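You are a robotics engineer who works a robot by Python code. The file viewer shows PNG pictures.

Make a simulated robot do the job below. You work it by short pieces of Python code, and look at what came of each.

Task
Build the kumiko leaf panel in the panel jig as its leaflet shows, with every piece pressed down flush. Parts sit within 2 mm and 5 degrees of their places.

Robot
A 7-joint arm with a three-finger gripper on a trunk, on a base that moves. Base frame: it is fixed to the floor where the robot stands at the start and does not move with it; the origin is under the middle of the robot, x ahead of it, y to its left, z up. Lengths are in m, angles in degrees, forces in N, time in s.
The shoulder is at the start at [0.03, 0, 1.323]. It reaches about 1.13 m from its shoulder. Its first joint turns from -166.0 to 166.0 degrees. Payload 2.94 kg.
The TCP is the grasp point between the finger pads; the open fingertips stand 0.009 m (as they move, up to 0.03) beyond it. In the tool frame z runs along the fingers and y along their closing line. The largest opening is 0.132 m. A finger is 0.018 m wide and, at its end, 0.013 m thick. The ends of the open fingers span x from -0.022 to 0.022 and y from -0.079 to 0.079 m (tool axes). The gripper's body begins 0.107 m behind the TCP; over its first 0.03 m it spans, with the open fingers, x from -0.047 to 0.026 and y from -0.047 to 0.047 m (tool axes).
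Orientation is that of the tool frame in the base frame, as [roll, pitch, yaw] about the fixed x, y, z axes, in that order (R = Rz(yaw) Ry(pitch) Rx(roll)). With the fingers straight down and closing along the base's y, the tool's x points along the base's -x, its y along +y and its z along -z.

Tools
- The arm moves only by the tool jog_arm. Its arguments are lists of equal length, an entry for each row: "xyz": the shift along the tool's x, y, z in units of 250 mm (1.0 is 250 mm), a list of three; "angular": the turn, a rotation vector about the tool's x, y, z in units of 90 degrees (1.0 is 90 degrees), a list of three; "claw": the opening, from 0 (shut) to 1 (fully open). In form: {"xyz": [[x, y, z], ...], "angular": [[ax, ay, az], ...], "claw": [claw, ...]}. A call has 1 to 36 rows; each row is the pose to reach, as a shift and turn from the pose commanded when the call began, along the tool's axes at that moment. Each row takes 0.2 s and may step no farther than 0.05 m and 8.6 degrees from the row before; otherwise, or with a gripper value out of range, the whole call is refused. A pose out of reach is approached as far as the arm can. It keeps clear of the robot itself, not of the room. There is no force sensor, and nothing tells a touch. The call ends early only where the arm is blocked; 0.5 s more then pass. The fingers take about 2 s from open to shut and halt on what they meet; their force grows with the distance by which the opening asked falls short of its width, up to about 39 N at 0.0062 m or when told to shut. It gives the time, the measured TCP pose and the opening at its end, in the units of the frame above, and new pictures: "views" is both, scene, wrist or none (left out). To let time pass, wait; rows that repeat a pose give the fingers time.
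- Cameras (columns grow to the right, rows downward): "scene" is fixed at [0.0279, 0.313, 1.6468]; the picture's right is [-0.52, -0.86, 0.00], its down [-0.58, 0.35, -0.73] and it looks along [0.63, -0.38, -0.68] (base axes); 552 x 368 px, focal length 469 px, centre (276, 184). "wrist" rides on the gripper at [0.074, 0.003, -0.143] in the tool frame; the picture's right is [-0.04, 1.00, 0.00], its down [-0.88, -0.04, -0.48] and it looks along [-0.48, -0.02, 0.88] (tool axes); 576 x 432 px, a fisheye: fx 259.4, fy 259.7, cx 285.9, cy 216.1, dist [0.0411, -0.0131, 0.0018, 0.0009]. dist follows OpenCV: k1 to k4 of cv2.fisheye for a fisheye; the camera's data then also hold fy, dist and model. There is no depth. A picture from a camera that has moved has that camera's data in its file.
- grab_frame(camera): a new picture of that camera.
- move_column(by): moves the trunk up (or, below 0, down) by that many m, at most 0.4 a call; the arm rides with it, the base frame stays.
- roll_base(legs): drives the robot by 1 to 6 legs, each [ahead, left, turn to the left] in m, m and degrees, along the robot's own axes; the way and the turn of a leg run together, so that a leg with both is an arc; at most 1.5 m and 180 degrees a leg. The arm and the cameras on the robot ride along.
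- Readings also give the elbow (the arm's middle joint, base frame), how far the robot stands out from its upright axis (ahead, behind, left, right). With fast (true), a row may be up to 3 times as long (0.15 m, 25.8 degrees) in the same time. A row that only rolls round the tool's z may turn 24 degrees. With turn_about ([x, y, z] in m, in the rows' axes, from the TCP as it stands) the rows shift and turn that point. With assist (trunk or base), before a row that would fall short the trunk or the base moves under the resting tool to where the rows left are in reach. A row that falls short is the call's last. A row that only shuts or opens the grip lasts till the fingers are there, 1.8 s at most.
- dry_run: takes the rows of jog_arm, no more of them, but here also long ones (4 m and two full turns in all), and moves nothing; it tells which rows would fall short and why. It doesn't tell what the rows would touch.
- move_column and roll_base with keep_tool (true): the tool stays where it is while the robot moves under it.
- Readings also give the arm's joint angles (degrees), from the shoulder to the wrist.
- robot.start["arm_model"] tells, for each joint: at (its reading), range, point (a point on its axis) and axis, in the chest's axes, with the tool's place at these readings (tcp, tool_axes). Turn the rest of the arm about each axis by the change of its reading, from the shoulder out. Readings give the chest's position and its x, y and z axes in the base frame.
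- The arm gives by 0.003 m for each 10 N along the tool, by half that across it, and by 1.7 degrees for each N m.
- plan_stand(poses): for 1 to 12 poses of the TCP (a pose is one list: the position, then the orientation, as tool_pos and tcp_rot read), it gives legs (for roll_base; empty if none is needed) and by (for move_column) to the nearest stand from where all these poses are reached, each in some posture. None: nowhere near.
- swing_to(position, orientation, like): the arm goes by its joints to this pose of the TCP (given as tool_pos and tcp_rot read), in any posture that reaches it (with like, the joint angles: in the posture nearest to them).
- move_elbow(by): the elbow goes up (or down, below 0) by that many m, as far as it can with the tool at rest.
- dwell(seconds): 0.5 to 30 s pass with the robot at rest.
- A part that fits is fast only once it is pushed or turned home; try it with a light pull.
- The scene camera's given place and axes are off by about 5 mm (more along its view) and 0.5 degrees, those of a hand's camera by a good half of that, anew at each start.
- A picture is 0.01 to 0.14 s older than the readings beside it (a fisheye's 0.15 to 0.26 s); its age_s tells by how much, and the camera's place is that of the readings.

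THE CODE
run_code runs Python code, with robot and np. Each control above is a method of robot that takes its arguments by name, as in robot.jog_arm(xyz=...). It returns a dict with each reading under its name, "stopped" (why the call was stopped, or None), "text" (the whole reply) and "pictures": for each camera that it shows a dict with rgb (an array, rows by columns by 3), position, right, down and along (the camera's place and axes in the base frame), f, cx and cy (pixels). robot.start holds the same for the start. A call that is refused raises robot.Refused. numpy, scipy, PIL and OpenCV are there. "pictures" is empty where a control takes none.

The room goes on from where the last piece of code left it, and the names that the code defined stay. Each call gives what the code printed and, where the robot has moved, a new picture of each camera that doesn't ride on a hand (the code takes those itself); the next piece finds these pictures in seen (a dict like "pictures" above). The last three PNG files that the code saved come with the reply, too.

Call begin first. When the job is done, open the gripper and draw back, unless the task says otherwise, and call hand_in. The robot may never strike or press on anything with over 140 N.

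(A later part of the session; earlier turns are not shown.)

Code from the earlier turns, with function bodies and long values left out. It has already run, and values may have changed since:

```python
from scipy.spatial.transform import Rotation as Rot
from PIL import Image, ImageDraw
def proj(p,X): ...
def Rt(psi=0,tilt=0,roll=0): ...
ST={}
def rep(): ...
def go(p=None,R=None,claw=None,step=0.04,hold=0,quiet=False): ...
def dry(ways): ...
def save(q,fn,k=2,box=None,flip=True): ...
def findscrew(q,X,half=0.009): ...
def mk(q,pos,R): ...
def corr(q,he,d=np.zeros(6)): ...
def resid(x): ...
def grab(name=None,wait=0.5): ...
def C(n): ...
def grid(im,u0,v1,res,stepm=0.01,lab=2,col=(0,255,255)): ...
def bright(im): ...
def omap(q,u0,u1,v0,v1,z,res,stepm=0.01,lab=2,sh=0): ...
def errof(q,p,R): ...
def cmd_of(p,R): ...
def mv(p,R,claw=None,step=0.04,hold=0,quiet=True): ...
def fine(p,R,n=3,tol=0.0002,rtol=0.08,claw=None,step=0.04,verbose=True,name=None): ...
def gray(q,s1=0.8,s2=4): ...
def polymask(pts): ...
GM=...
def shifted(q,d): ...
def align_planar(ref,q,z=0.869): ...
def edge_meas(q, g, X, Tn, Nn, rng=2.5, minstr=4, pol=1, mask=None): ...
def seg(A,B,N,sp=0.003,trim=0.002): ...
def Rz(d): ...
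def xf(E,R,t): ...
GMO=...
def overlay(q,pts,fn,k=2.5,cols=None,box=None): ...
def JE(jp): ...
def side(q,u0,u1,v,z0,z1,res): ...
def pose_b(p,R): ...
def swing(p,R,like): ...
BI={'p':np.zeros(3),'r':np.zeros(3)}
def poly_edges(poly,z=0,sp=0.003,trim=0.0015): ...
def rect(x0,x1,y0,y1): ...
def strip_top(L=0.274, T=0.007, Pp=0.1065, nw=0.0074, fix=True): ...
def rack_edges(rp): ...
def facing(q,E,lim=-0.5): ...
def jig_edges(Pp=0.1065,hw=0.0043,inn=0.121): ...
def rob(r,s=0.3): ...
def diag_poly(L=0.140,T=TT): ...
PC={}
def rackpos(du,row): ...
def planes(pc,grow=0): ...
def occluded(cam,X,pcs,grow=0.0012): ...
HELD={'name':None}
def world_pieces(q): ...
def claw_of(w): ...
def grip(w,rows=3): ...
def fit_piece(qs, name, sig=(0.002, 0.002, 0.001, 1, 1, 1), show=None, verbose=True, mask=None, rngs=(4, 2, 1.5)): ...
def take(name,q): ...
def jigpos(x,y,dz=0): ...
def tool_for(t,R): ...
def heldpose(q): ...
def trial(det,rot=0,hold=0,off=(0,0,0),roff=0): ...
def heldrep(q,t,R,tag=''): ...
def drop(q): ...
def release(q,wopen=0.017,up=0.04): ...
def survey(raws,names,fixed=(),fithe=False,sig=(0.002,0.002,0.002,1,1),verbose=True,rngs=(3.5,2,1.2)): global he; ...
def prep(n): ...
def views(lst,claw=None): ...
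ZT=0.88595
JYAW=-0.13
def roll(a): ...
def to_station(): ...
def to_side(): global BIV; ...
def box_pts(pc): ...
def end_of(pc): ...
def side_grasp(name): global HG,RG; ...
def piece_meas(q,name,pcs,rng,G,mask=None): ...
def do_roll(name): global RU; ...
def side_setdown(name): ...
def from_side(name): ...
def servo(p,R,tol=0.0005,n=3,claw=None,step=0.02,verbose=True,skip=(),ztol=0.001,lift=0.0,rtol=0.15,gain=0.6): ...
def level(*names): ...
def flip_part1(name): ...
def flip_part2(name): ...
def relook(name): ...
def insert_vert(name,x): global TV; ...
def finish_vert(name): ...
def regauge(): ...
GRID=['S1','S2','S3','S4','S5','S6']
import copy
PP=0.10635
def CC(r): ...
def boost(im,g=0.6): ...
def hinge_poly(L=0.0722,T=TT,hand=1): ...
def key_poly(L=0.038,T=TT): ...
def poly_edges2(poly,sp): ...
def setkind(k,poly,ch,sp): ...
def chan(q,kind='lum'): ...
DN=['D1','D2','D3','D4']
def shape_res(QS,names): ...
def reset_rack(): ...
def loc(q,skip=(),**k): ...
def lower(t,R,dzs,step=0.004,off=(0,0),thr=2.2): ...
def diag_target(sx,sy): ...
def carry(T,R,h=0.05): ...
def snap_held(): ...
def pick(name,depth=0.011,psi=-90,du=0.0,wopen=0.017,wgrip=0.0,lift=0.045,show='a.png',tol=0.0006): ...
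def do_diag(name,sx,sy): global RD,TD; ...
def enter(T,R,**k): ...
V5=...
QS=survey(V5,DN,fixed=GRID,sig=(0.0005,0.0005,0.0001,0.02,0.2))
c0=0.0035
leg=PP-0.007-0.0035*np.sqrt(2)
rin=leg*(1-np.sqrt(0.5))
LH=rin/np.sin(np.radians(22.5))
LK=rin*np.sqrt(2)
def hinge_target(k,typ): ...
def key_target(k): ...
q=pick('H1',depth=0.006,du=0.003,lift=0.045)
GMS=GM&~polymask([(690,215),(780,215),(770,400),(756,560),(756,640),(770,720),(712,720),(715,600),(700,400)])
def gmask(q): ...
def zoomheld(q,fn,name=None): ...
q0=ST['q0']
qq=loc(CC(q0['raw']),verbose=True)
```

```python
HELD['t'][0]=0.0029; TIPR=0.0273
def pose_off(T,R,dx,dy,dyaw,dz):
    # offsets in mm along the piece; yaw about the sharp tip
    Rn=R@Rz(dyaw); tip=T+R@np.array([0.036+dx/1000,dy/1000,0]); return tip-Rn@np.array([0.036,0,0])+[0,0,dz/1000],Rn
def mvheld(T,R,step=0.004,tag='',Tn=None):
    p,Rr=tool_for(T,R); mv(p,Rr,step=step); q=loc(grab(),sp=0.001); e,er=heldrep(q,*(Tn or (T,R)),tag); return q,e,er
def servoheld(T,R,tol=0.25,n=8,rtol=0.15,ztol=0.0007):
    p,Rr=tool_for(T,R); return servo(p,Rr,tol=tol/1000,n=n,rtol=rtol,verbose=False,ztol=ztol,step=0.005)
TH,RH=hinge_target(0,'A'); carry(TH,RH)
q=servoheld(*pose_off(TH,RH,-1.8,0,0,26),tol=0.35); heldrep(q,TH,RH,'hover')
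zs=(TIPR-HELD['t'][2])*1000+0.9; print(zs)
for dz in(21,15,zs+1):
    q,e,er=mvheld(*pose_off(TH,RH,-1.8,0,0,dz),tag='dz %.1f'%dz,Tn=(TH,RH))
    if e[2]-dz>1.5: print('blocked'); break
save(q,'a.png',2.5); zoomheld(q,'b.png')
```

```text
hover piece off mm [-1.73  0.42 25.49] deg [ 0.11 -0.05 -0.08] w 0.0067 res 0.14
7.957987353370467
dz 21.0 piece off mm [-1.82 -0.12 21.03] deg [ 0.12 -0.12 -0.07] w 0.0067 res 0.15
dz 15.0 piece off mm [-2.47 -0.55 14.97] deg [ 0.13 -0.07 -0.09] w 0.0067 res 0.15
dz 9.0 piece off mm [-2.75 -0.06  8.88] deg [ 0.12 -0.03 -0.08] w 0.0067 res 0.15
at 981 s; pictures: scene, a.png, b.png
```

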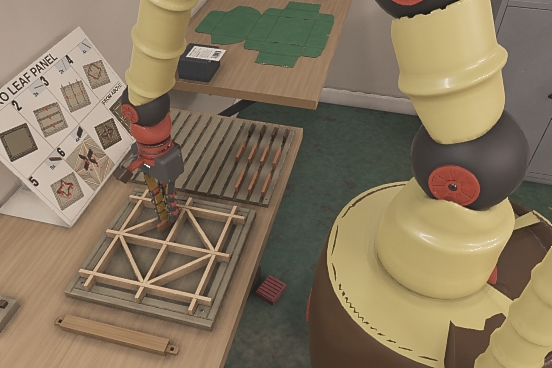

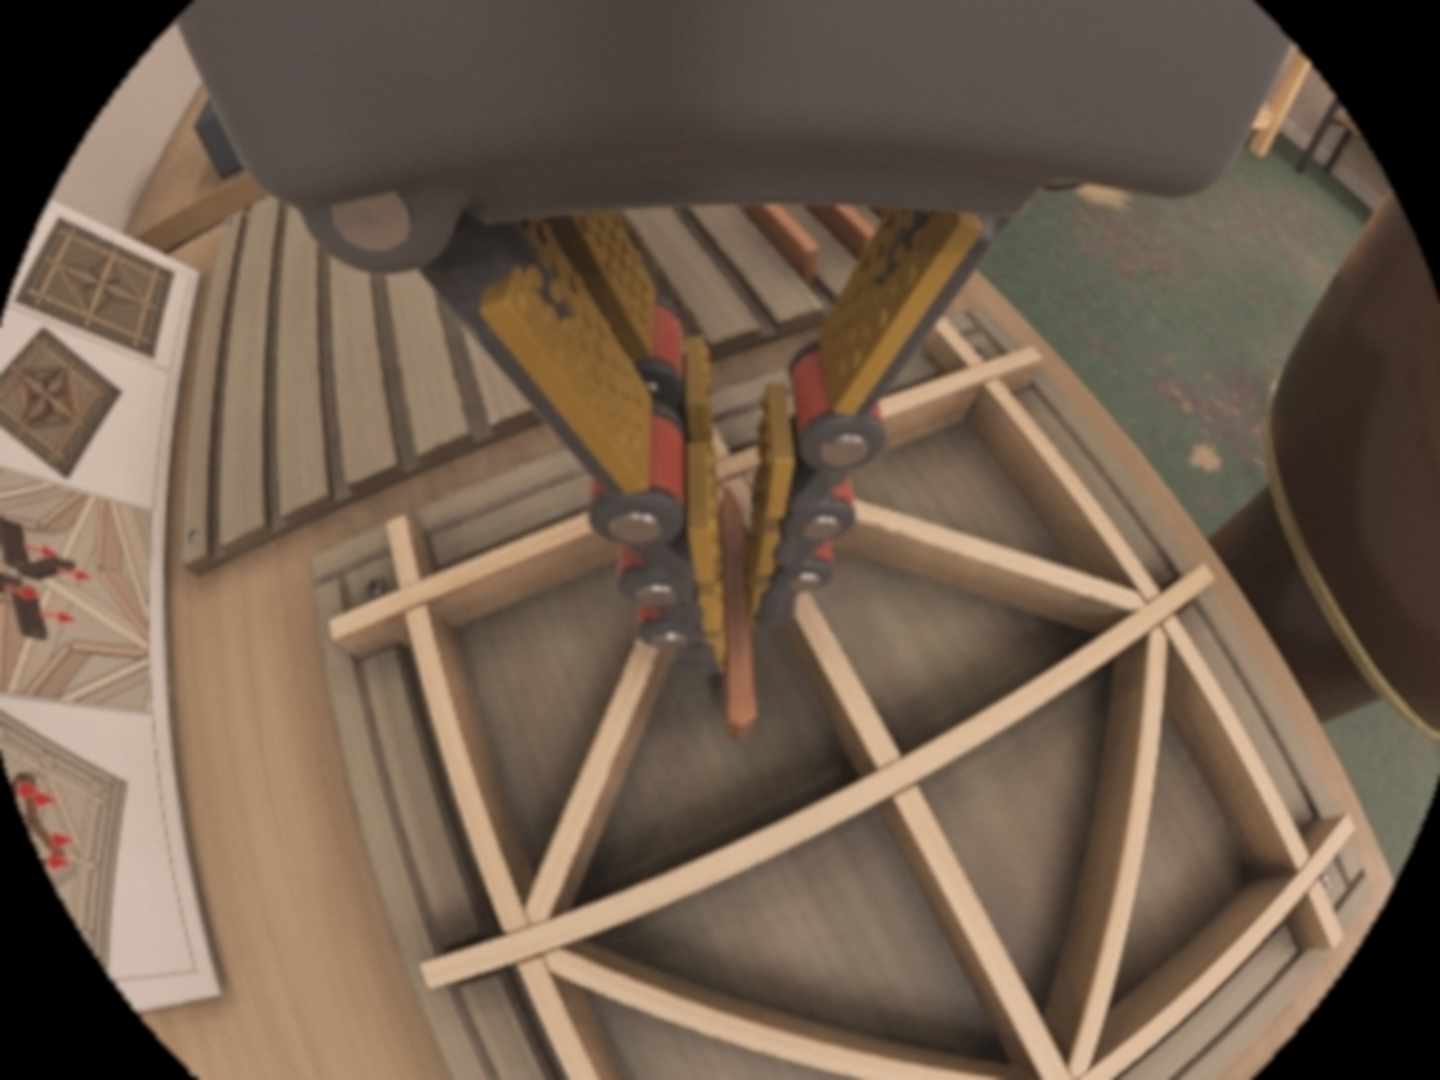

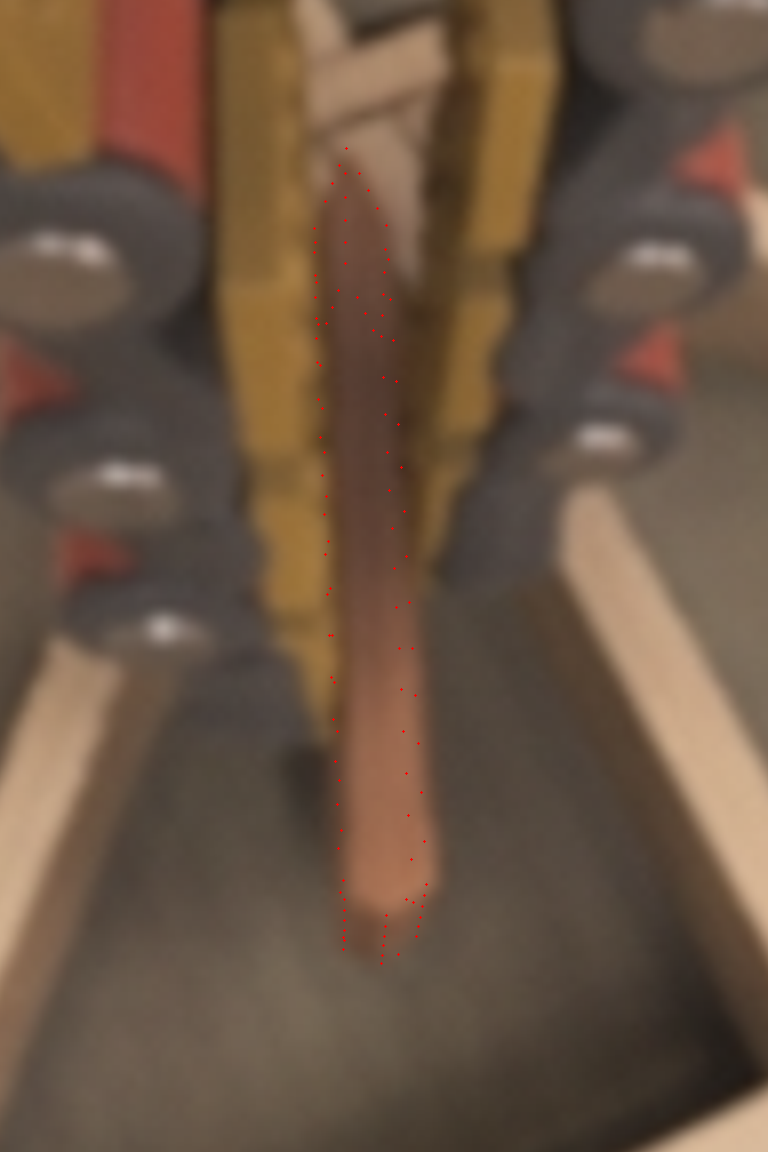

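```python
GMP=GM&~polymask([(716,480),(748,480),(752,600),(765,680),(765,720),(720,720),(722,660),(718,600)])
h0=copy.deepcopy(HELD); fit_piece(q,'H1',sig=(0.0003,0.0003,0.0001,0.01,0.02,0.4),mask=GM,rngs=(2,1.5)); print(HELD)
for dx in(-0.8,0.2,1.2,2.2):
    q,e,er=mvheld(*pose_off(TH,RH,dx,0,0,zs+0.3),tag='dx %.1f'%dx,Tn=(TH,RH))
zoomheld(q,'b.png')
```

```text
fit H1 n 12 res 0.15 d [-0.05 -0.36  0.  ] [0.   0.   0.35] sd [0.12 0.18 0.1 ] [0.01 0.02 0.33] t [ 0.0029 -0.0002  0.0202]
{'name': 'H1', 'R': array([[-1.    ,  0.0062,  0.0051],
       [ 0.0062,  1.    , -0.    ],
       [-0.0051,  0.    , -1.    ]]), 't': array([ 0.0029, -0.0002,  0.0202])}
dx -0.8 piece off mm [-1.74 -0.83  8.16] deg [ 0.14 -0.09  0.28] w 0.0067 res 0.16
dx 0.2 piece off mm [-0.76 -0.25  7.78] deg [ 0.1  -0.05  0.27] w 0.0067 res 0.15
dx 1.2 piece off mm [ 0.14 -0.53  8.21] deg [ 0.1  -0.13  0.28] w 0.0067 res 0.17
dx 2.2 piece off mm [ 0.91 -0.25  7.78] deg [ 0.02 -0.06  0.28] w 0.0067 res 0.16
at 986 s; pictures: scene, b.png
```

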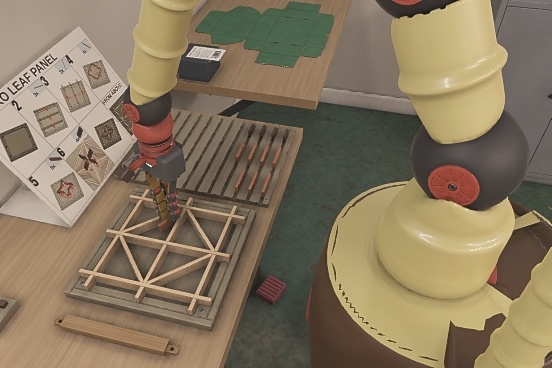

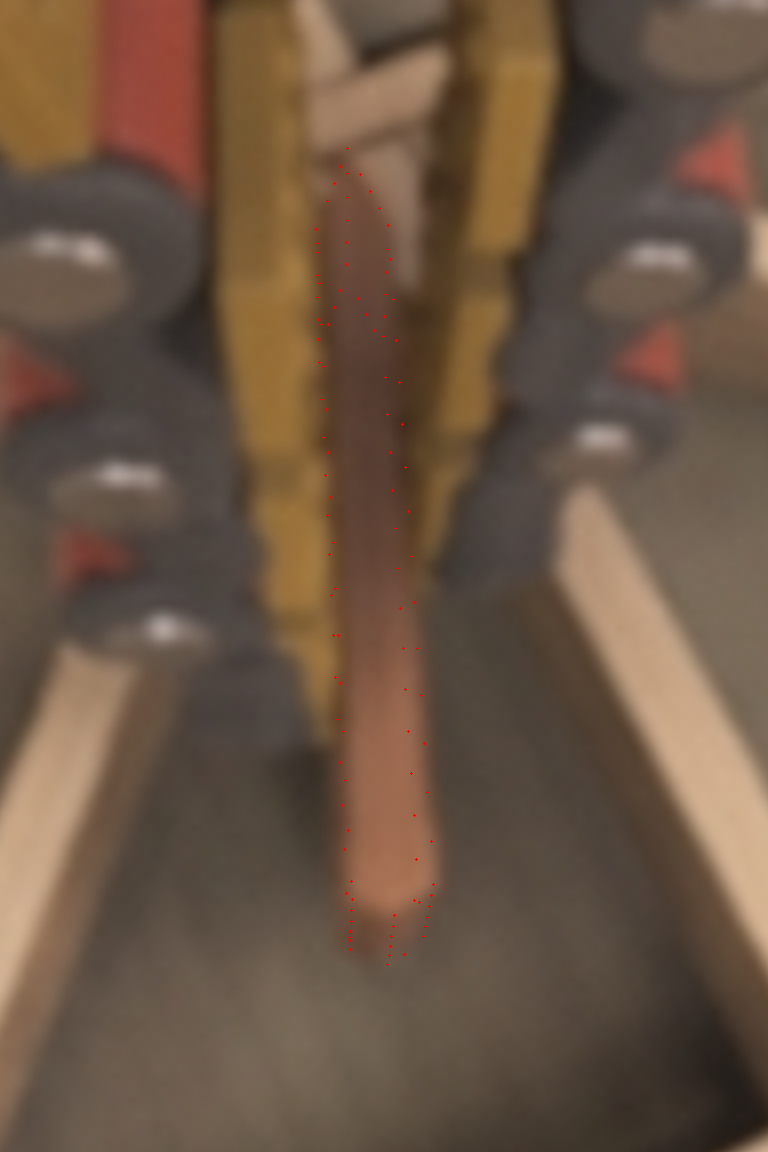

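```python
HELD['R']=h0['R'].copy(); HELD['t']=h0['t'].copy(); HELD['t'][1]=0.0001
def settle(T,R,Tn,tolx=0.3,toly=0.3,n=6):
    for i in range(n):
        q,e,er=mvheld(T,R,tag='settle',Tn=Tn); a,b=heldpose(q); d=R.T@(T-a)*1000
        if abs(d[0])<tolx and abs(d[1])<toly and abs(d[2])<0.7: break
        BI['p']=BI['p']+0.7*(T-a)
    return q
q=settle(*pose_off(TH,RH,0.3,0,0,zs),(TH,RH))
def soft_release(q):
    n=HELD['name']; drop(q); PC[n]['loose']=True; PC[n]['t'][2]=ZT; PC[n]['R']=Rz(np.degrees(np.arctan2(PC[n]['R'][1,0],PC[n]['R'][0,0])))
    grip(0.0085,2); q=loc(grab(wait=0.6)); print('w',q['w'],'tool z',q['tp'][2]-ZT); return q
q=soft_release(q); zoomheld(q,'a.png','H1')
go(ST['p']+[0,0,0.006],ST['R'],step=0.003,quiet=True); go(ST['p']+[0,0,0.02],ST['R'],claw=claw_of(0.017),step=0.01,quiet=True)
q=loc(grab()); fit_piece(q,'H1',sig=(0.002,0.002,0.0001,0.01,0.02,3)); zoomheld(q,'b.png','H1')
def offrep(n,T,R):
    pc=PC[n]; print('  ',n,'off mm',(R.T@(pc['t']-T)*1000).round(2),'deg',Rot.from_matrix(R.T@pc['R']).as_rotvec(degrees=True).round(2))
offrep('H1',TH,RH)
```

```text
settle piece off mm [-0.14 -0.53  8.13] deg [ 0.06 -0.08 -0.05] w 0.0067 res 0.17
settle piece off mm [-0.42 -0.32  7.71] deg [ 0.07 -0.07 -0.07] w 0.0067 res 0.15
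settle piece off mm [0.22 0.12 8.04] deg [ 0.06 -0.06 -0.07] w 0.0067 res 0.15
w 0.0078 tool z 0.02801777990818577
fit H1 n 66 res 0.16 d [-1.85  0.34 -0.02] [0.   0.   1.53] sd [0.15 0.05 0.1 ] [0.01 0.02 0.15] t [0.4132 0.6262 0.8859]
   H1 off mm [-1.63  0.46 -0.02] deg [0.   0.   1.46]
at 993 s; pictures: scene, a.png, b.png
```

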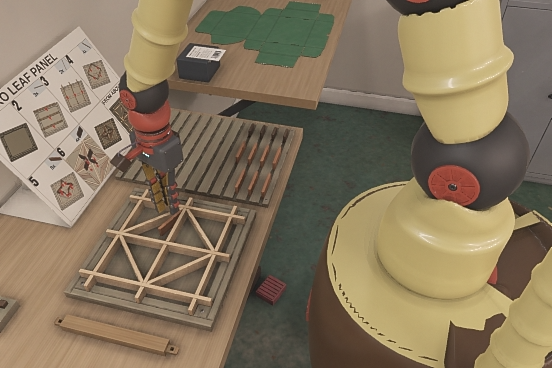

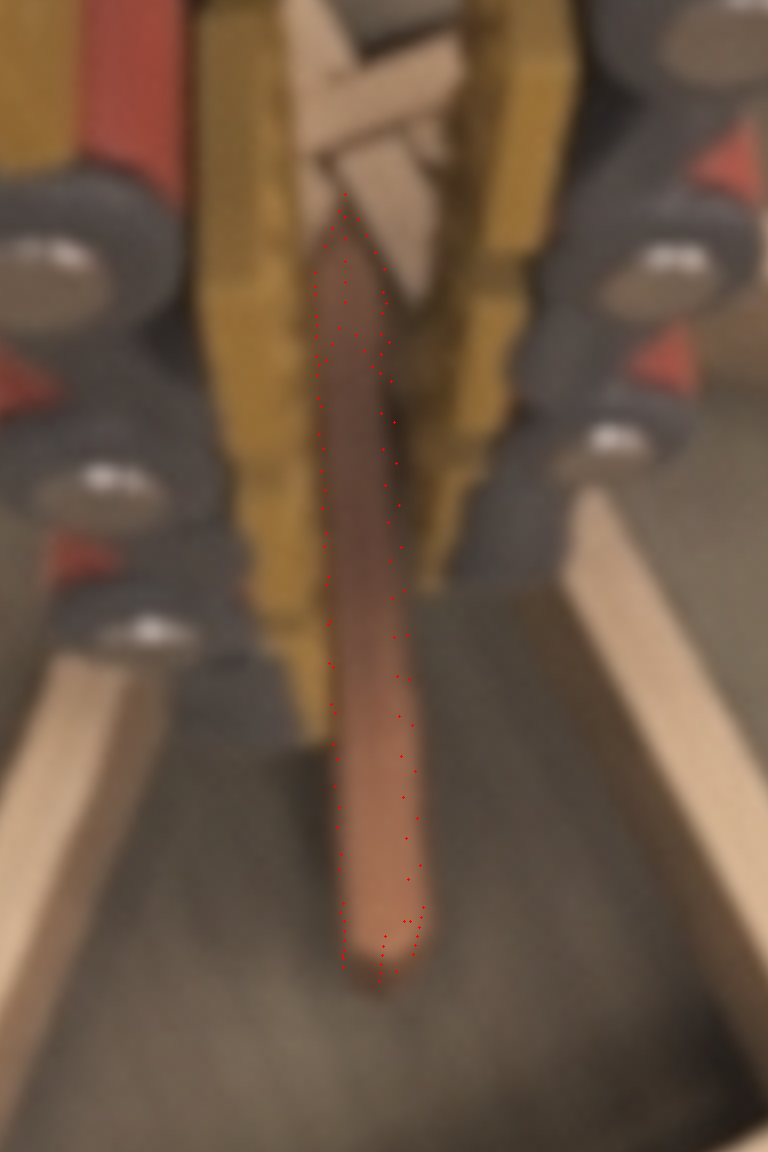

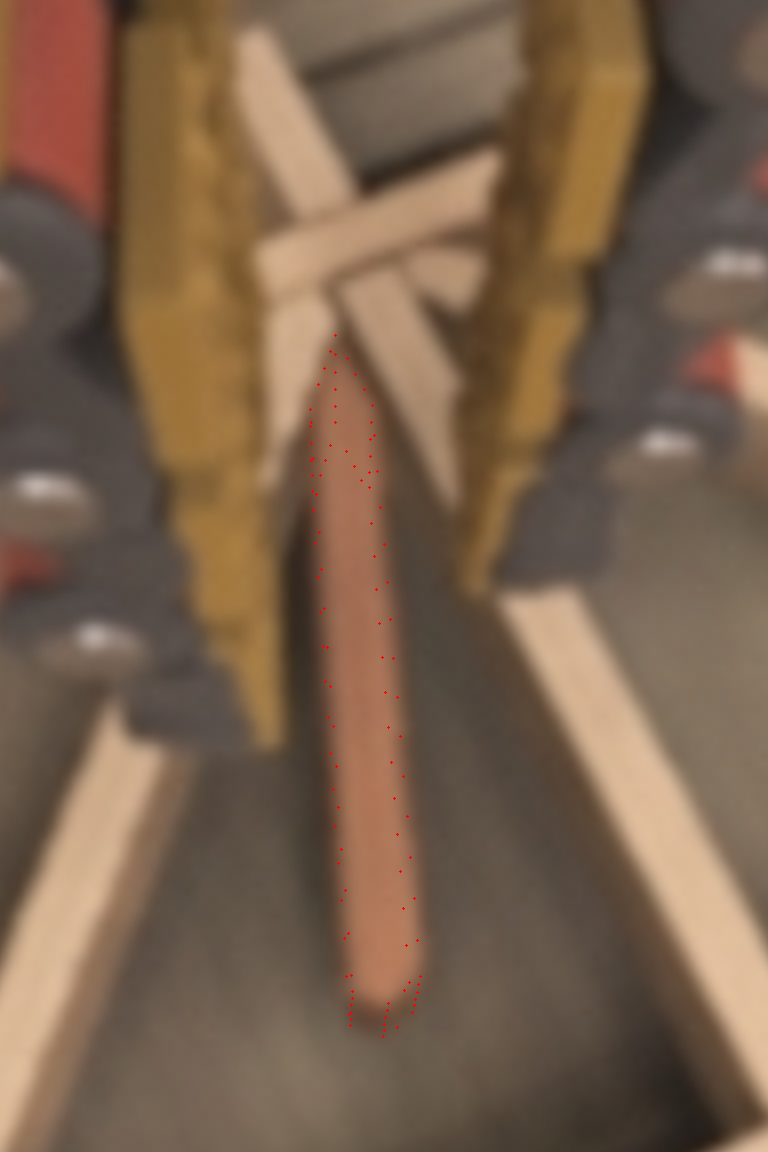

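```python
ALPHA=20; GC=-0.0192; GD=0.003
def tilt_grasp(pc,extra=0.0):
    yaw=np.degrees(np.arctan2(pc['R'][1,0],pc['R'][0,0])); Rg=Rt(yaw-90,ALPHA)
    return pc['t']+pc['R']@np.array([GC,0,-GD-extra])-Rg@np.array([0,0,TIPR]),Rg
p,Rg=tilt_grasp(PC['H1'])
dry([(p+[0,0,0.03],Rg),(p,Rg)])
mv(p+[0,0,0.025],Rg,claw=claw_of(0.017)); rep()
q=loc(grab(),verbose=True); fit_piece(q,'H1',sig=(0.001,0.001,0.0001,0.01,0.02,1),show='a.png'); offrep('H1',TH,RH)
```

```text
every row is in reach
t 994.3 p [0.3854 0.6387 0.9335] err mm [0.7 1.2 1.5] rot err [ 0.09 -0.03 -0.41] w 0.0163 q [3.8, 26.0, 41.5, 85.1, -32.2, 37.6, 134.9]
loc n 661 res 0.19 d [ 0.97 -1.73  0.92] [-0.01  0.    0.02] tp [0.3871 0.6372 0.9338]
fit H1 n 67 res 0.19 d [-0.23 -0.13 -0.02] [ 0.    0.   -0.06] sd [0.18 0.05 0.1 ] [0.01 0.02 0.16] t [0.4129 0.6262 0.8859]
   H1 off mm [-1.86  0.32 -0.04] deg [0.  0.  1.4]
at 995 s; pictures: scene, a.png
```

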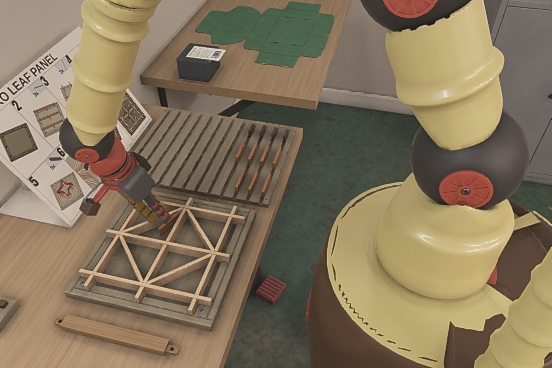

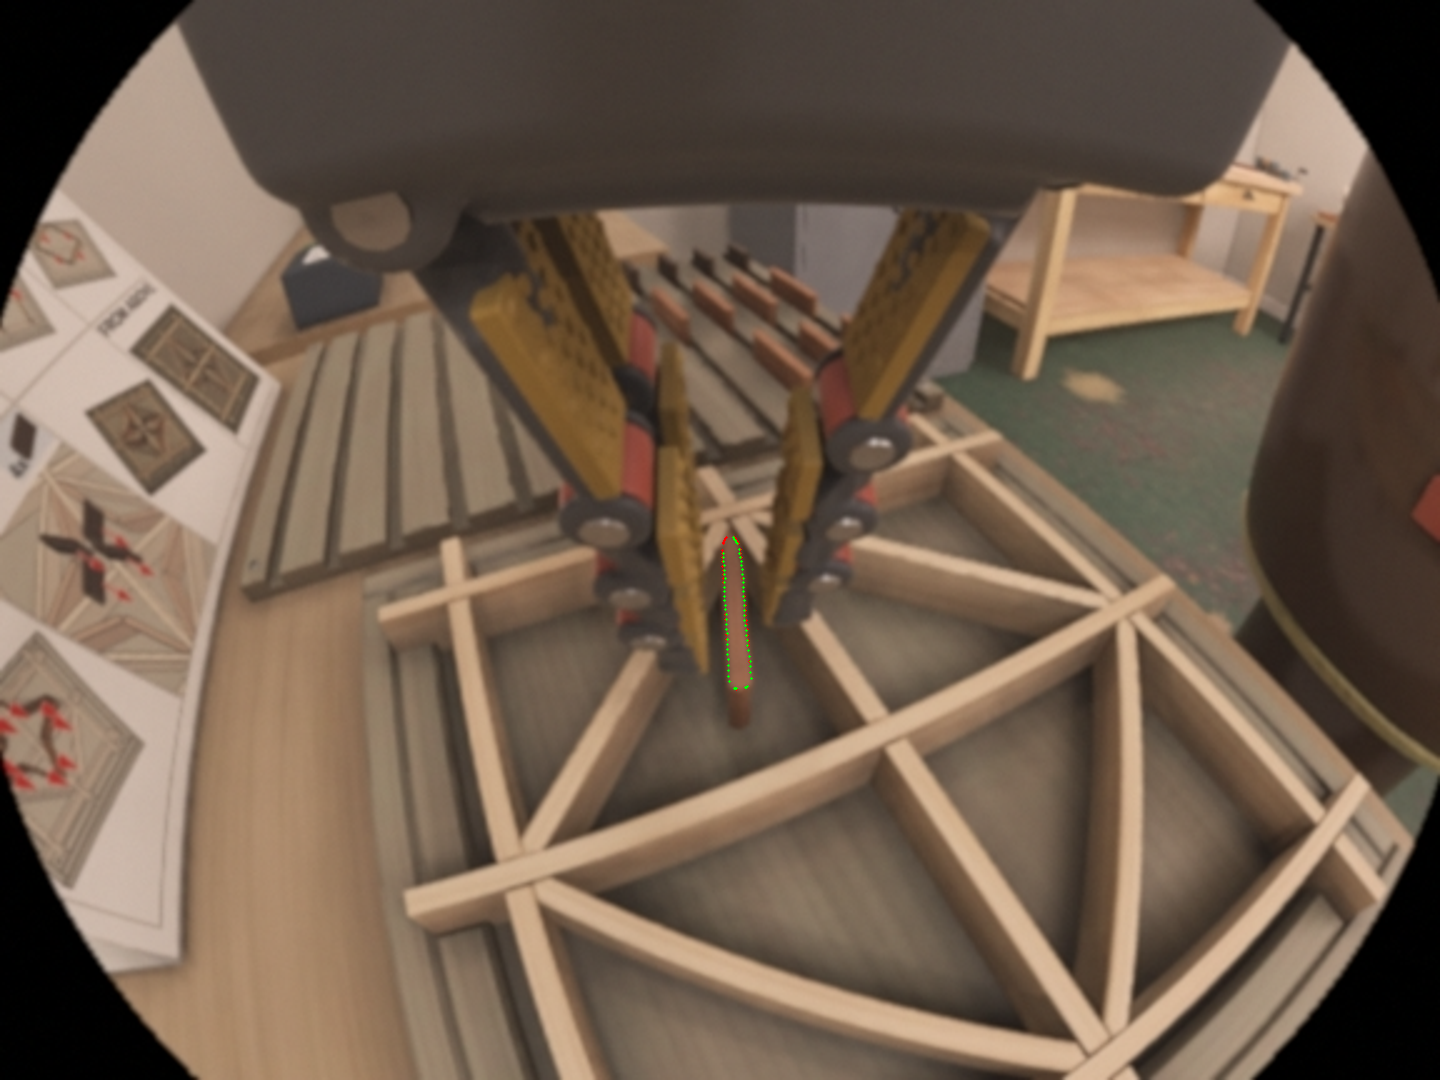

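```python
def set_open(w):
    for i in range(6):
        grip(w,1)
        if abs(ST['r']['gripper_width']-w)<0.0013: break
def regrip(name,wopen=0.0125,wgrip=0.002):
    p,Rg=tilt_grasp(PC[name]); set_open(wopen)
    q=servo(p+[0,0,0.011],Rg,tol=0.0004,n=5,rtol=0.3,verbose=False,step=0.008); print('above',errof(q,p+[0,0,0.011],Rg),q['w'])
    q=servo(p+[0,0,0.0003],Rg,tol=0.0005,n=2,ztol=0.0008,rtol=0.4,verbose=False,step=0.004); print('at',errof(q,p,Rg))
    zoomheld(q,'a.png',name)
    grip(wgrip); q1=loc(grab(wait=0.8)); take(name,q1); snap_held(); print('w',q1['w'],HELD['t'])
    zoomheld(q1,'b.png'); return q1
q=regrip('H1'); heldrep(q,TH,RH)
```

```text
above (array([0.0003, 0.0004, 0.0002]), array([-0.1026,  0.0417,  0.0035])) 0.0121
at (array([-0.0001,  0.0002, -0.0001]), array([-0.1357,  0.0379, -0.0076]))
w 0.0069 [-0.0192  0.0002  0.0317]
 piece off mm [-1.87  0.56 -0.04] deg [0.03 0.   1.42] w 0.0069 res 0.22
at 1004 s; pictures: scene, a.png, b.png
```

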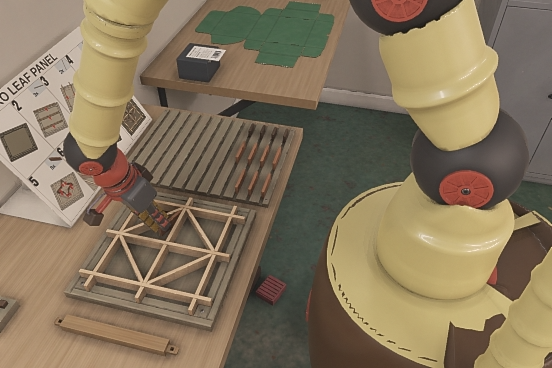

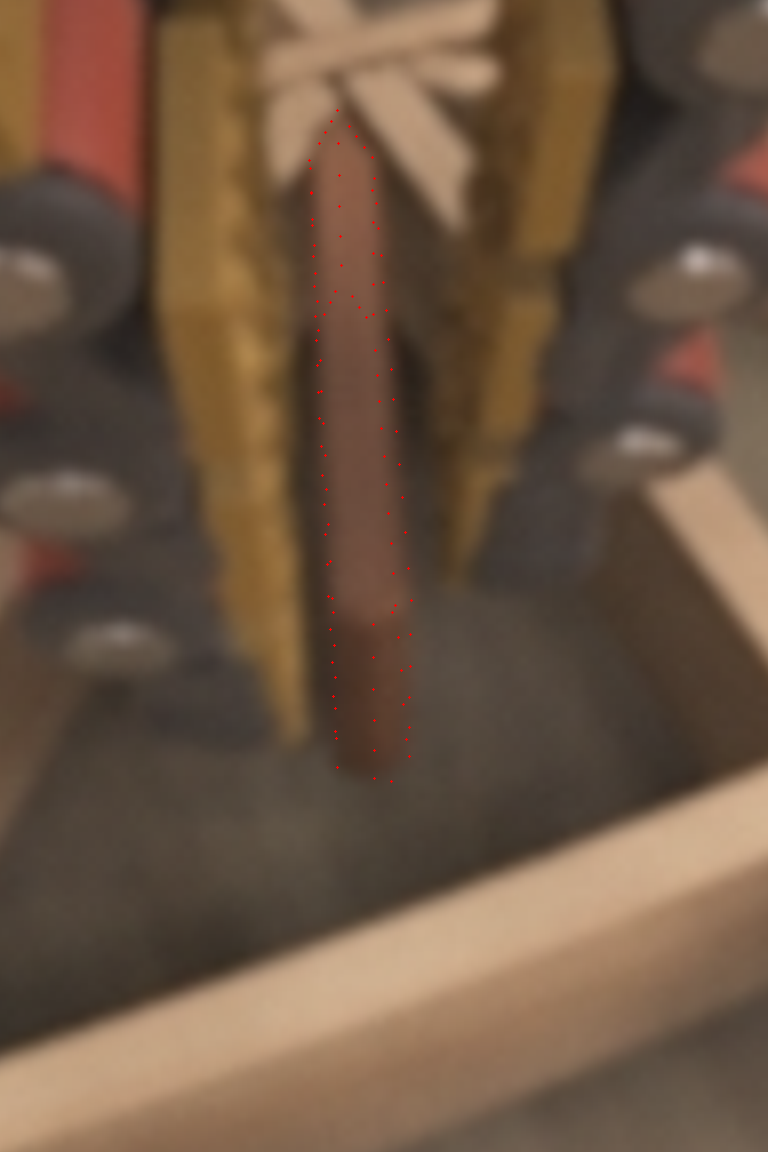

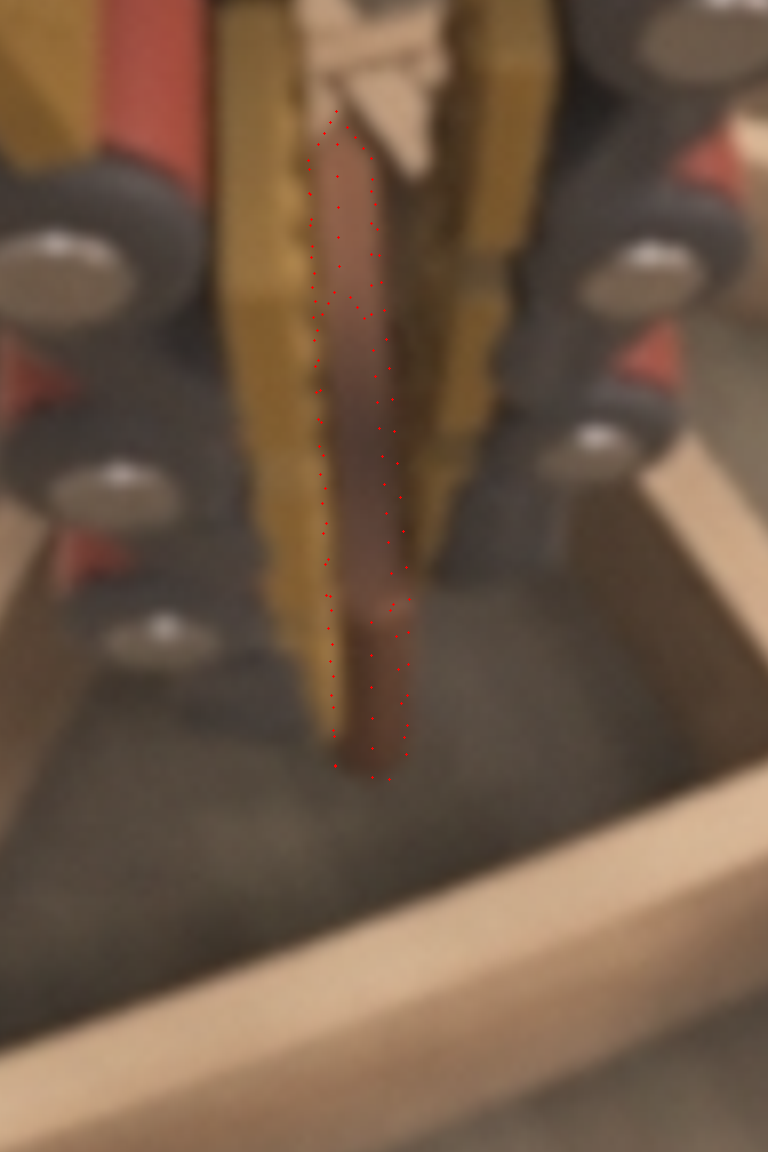

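```python
import inspect
import types,dis,io
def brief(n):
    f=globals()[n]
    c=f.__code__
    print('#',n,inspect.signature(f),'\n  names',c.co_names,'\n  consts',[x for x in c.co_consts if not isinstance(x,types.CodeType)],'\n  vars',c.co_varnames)
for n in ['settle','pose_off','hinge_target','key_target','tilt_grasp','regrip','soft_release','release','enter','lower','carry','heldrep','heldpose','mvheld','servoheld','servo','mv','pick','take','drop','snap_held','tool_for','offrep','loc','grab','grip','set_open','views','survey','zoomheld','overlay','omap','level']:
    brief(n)
```

```text
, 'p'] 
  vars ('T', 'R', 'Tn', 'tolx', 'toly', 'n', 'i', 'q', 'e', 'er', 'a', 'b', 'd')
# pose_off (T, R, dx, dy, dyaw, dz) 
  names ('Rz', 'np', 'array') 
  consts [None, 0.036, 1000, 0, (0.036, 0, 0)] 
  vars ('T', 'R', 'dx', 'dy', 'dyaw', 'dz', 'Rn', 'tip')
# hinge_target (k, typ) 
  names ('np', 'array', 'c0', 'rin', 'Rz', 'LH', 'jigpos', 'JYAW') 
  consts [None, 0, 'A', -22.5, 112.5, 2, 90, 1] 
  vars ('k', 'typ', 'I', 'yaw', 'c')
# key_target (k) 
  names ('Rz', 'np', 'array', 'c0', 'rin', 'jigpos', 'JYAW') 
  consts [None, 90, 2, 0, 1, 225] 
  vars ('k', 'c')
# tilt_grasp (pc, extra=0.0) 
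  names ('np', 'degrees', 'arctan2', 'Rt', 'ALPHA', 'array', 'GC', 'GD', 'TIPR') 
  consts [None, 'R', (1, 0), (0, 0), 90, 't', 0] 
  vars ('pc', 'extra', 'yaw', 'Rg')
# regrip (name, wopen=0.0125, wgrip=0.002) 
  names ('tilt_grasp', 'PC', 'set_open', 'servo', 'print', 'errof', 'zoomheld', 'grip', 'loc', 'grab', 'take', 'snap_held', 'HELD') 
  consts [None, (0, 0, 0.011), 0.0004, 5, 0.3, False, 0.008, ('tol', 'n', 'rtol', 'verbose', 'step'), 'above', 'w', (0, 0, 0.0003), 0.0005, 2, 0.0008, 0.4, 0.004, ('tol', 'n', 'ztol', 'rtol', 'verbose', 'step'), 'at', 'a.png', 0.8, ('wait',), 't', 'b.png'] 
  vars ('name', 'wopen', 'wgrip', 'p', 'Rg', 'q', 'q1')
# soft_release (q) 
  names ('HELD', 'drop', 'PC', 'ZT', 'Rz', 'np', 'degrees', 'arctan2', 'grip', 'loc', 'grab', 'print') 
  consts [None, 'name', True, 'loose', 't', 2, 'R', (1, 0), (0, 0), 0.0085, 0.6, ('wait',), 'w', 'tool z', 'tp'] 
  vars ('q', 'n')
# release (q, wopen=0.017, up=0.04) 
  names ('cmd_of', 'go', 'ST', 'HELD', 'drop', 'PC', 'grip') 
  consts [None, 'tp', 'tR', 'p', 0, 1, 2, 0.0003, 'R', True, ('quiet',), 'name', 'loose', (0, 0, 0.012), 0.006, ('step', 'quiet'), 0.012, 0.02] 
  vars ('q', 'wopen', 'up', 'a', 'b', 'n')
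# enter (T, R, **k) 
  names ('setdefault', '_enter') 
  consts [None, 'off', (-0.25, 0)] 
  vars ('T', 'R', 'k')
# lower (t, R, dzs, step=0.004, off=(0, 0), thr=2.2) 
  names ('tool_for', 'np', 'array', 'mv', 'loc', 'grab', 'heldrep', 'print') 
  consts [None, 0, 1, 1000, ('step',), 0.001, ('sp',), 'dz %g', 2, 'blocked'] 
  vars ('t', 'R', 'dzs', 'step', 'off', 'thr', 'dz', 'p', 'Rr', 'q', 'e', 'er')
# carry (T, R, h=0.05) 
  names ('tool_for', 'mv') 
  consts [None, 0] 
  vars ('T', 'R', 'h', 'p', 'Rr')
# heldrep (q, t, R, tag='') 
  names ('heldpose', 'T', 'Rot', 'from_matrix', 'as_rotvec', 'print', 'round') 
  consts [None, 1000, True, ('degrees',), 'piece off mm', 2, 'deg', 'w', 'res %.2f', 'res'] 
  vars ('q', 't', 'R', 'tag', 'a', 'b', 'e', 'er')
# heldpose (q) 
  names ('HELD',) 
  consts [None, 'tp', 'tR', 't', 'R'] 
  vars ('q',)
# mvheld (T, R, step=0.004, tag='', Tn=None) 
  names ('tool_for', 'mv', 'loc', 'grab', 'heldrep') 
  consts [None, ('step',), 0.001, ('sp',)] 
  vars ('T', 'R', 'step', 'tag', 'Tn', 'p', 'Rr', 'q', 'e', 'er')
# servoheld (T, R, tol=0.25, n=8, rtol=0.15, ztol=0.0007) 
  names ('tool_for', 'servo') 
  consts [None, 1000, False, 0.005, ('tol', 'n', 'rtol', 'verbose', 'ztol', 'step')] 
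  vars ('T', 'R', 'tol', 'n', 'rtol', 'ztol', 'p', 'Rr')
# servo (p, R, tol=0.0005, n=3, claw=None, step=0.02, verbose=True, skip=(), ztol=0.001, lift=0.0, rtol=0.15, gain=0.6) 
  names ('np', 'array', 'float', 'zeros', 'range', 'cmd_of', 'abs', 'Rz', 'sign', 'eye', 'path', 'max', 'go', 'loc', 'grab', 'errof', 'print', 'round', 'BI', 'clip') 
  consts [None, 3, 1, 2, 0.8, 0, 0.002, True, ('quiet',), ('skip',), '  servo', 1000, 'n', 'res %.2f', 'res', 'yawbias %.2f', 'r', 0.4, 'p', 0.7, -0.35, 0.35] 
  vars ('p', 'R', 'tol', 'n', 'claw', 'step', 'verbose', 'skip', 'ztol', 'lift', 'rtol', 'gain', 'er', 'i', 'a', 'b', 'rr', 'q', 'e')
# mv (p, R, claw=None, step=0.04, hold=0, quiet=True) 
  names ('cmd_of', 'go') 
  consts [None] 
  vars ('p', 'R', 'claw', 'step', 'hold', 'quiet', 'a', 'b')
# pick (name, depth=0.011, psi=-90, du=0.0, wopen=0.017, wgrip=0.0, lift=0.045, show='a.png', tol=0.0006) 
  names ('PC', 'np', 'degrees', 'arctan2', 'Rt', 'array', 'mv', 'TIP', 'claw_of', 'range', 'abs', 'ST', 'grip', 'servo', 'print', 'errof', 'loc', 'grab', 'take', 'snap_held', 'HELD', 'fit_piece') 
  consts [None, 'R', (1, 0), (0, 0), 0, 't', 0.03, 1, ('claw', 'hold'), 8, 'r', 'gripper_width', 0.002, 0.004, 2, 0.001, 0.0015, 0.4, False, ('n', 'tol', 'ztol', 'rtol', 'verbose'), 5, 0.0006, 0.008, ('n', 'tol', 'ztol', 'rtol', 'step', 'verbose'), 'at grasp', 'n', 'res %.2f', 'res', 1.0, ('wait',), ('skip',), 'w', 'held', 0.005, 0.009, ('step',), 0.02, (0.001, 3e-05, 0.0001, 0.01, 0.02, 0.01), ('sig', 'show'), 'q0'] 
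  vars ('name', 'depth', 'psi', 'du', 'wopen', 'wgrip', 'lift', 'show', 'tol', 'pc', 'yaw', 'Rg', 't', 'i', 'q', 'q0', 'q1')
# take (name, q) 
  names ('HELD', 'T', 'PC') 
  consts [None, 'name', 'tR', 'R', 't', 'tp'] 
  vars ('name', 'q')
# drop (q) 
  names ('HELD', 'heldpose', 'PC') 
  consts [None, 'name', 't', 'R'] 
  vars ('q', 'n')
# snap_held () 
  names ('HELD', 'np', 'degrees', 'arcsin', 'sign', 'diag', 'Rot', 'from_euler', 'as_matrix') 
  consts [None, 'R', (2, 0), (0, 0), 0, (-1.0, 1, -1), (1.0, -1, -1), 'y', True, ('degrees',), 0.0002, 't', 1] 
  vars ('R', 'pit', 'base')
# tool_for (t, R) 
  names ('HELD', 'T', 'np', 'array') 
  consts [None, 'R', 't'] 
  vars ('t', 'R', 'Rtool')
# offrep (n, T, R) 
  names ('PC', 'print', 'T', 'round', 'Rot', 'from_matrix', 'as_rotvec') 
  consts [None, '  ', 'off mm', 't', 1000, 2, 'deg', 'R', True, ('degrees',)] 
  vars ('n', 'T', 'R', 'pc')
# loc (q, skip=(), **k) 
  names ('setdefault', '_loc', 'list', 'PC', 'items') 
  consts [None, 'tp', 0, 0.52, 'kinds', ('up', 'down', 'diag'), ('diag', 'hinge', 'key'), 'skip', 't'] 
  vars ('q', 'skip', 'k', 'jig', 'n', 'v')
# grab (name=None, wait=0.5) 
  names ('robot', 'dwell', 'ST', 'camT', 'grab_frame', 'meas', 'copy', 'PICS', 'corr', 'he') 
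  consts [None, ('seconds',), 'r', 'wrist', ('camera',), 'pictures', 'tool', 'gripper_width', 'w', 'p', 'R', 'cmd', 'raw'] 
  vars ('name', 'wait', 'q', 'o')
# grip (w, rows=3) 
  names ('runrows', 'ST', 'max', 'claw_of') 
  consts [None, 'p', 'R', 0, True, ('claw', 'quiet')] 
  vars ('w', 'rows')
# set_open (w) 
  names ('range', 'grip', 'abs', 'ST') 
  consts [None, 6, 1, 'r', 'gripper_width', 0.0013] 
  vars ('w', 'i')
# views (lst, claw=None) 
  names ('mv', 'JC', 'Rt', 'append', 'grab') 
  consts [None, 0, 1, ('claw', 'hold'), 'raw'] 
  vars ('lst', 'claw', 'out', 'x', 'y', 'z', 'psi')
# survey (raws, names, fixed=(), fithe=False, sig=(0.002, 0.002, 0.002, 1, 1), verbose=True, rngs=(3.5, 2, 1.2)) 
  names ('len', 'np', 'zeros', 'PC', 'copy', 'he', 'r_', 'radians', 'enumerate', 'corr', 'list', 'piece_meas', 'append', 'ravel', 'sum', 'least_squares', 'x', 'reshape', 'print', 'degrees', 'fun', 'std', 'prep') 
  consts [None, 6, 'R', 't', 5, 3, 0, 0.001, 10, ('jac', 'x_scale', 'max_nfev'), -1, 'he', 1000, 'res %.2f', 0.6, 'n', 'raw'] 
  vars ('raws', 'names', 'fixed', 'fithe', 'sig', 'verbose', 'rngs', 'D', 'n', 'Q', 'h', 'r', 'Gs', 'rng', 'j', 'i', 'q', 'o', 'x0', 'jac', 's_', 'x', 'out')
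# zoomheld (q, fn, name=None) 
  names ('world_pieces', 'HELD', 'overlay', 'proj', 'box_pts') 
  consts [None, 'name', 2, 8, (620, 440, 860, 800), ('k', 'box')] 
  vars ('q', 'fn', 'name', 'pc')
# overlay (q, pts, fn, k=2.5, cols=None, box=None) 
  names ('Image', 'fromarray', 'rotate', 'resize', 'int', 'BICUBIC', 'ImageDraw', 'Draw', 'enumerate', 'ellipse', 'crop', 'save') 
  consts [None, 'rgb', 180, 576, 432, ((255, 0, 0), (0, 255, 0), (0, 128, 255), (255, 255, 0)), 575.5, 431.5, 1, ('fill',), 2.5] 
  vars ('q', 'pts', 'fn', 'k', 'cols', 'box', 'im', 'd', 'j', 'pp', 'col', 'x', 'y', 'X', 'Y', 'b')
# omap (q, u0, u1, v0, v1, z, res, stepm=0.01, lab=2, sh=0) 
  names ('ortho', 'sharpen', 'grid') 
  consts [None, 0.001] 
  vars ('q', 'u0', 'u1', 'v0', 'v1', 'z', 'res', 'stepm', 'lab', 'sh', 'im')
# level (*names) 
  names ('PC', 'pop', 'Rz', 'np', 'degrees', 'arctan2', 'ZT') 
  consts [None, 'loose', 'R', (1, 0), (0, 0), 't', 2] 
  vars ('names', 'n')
at 1004 s; pictures: none, as the robot has not moved
```

```python
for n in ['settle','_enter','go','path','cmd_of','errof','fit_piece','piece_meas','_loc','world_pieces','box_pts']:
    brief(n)
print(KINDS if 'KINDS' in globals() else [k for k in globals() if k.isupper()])
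print(c0,rin,LH)
q=loc(grab())
heldrep(q,TH,RH)
zoomheld(q,'a.png')
save(q,'b.png',2)
```

```text
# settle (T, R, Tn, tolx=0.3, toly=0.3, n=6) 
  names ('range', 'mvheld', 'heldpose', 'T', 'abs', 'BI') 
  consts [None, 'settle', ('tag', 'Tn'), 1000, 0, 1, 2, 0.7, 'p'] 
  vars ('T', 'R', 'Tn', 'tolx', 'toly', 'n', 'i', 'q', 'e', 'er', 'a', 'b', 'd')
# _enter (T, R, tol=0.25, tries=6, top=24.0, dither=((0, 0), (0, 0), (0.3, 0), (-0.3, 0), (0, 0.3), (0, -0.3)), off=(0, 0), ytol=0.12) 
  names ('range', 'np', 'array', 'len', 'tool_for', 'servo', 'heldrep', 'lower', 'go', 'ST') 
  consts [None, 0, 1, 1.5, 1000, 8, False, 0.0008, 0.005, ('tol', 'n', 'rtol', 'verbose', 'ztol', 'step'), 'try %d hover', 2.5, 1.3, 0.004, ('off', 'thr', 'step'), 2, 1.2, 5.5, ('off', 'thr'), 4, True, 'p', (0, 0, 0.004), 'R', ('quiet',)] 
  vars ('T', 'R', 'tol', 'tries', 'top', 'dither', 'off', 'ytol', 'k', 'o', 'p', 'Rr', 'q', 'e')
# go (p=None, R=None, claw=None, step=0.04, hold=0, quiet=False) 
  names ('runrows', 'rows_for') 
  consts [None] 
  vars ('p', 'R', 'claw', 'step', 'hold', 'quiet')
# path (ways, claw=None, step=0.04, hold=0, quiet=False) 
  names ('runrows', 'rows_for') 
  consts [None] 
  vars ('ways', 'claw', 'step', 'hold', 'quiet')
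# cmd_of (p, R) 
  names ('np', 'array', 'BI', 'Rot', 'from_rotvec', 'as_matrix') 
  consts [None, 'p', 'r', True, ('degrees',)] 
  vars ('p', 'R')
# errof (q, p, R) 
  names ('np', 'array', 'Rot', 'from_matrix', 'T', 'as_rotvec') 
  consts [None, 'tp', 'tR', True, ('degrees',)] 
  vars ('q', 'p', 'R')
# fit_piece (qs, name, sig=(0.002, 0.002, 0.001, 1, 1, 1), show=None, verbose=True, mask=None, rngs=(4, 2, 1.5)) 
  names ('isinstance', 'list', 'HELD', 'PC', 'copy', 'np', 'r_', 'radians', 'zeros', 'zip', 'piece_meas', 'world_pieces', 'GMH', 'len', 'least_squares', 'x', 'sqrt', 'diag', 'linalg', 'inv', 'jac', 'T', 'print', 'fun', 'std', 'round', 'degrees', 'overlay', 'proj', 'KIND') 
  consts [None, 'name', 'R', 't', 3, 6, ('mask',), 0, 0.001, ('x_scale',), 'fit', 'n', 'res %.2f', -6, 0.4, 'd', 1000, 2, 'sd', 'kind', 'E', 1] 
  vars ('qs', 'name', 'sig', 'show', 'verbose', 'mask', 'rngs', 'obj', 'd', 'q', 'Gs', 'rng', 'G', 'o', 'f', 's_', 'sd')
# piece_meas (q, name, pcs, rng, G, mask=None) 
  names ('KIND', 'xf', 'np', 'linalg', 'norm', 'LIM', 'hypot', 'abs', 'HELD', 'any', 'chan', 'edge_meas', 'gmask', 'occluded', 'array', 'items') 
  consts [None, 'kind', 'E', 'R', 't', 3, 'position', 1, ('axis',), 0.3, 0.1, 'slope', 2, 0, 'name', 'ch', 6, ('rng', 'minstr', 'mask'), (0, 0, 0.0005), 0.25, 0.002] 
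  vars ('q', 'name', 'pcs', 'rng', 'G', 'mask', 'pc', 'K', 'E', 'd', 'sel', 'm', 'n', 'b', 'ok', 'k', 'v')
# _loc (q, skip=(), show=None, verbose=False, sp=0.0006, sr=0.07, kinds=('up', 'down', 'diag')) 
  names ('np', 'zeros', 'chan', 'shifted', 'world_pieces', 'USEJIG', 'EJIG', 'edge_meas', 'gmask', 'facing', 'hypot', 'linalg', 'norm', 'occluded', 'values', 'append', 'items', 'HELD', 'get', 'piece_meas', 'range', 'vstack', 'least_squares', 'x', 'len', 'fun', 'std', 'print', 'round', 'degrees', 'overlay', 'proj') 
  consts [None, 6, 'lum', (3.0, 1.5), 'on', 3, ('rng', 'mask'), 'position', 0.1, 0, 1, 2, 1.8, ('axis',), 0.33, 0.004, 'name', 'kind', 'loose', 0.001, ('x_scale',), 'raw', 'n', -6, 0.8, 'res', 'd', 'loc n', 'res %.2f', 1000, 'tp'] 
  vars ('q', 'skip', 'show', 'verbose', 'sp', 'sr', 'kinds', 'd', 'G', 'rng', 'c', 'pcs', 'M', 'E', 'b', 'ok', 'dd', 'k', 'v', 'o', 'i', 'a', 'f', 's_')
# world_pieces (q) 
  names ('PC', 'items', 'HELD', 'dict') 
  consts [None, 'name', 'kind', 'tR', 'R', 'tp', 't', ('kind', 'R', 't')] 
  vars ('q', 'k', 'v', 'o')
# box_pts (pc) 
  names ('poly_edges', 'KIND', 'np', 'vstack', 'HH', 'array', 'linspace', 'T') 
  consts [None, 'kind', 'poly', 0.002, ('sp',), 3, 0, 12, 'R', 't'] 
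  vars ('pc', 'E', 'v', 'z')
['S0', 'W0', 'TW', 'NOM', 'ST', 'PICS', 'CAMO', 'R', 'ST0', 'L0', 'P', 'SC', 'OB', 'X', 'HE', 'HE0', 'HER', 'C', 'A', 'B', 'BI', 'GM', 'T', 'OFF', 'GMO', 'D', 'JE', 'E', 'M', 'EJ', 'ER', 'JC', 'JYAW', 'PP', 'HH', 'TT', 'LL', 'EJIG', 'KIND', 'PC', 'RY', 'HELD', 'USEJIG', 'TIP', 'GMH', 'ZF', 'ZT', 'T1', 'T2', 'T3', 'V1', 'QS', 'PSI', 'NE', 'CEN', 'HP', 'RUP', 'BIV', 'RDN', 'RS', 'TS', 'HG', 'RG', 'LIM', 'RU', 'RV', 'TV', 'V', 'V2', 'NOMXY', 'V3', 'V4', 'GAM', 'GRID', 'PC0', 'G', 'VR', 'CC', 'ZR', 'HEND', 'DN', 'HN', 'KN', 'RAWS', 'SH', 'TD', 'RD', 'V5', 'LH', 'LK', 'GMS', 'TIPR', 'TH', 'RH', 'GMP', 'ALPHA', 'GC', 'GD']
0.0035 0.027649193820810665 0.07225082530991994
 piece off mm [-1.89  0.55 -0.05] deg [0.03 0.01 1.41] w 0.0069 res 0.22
at 1004 s; pictures: scene, a.png, b.png
```

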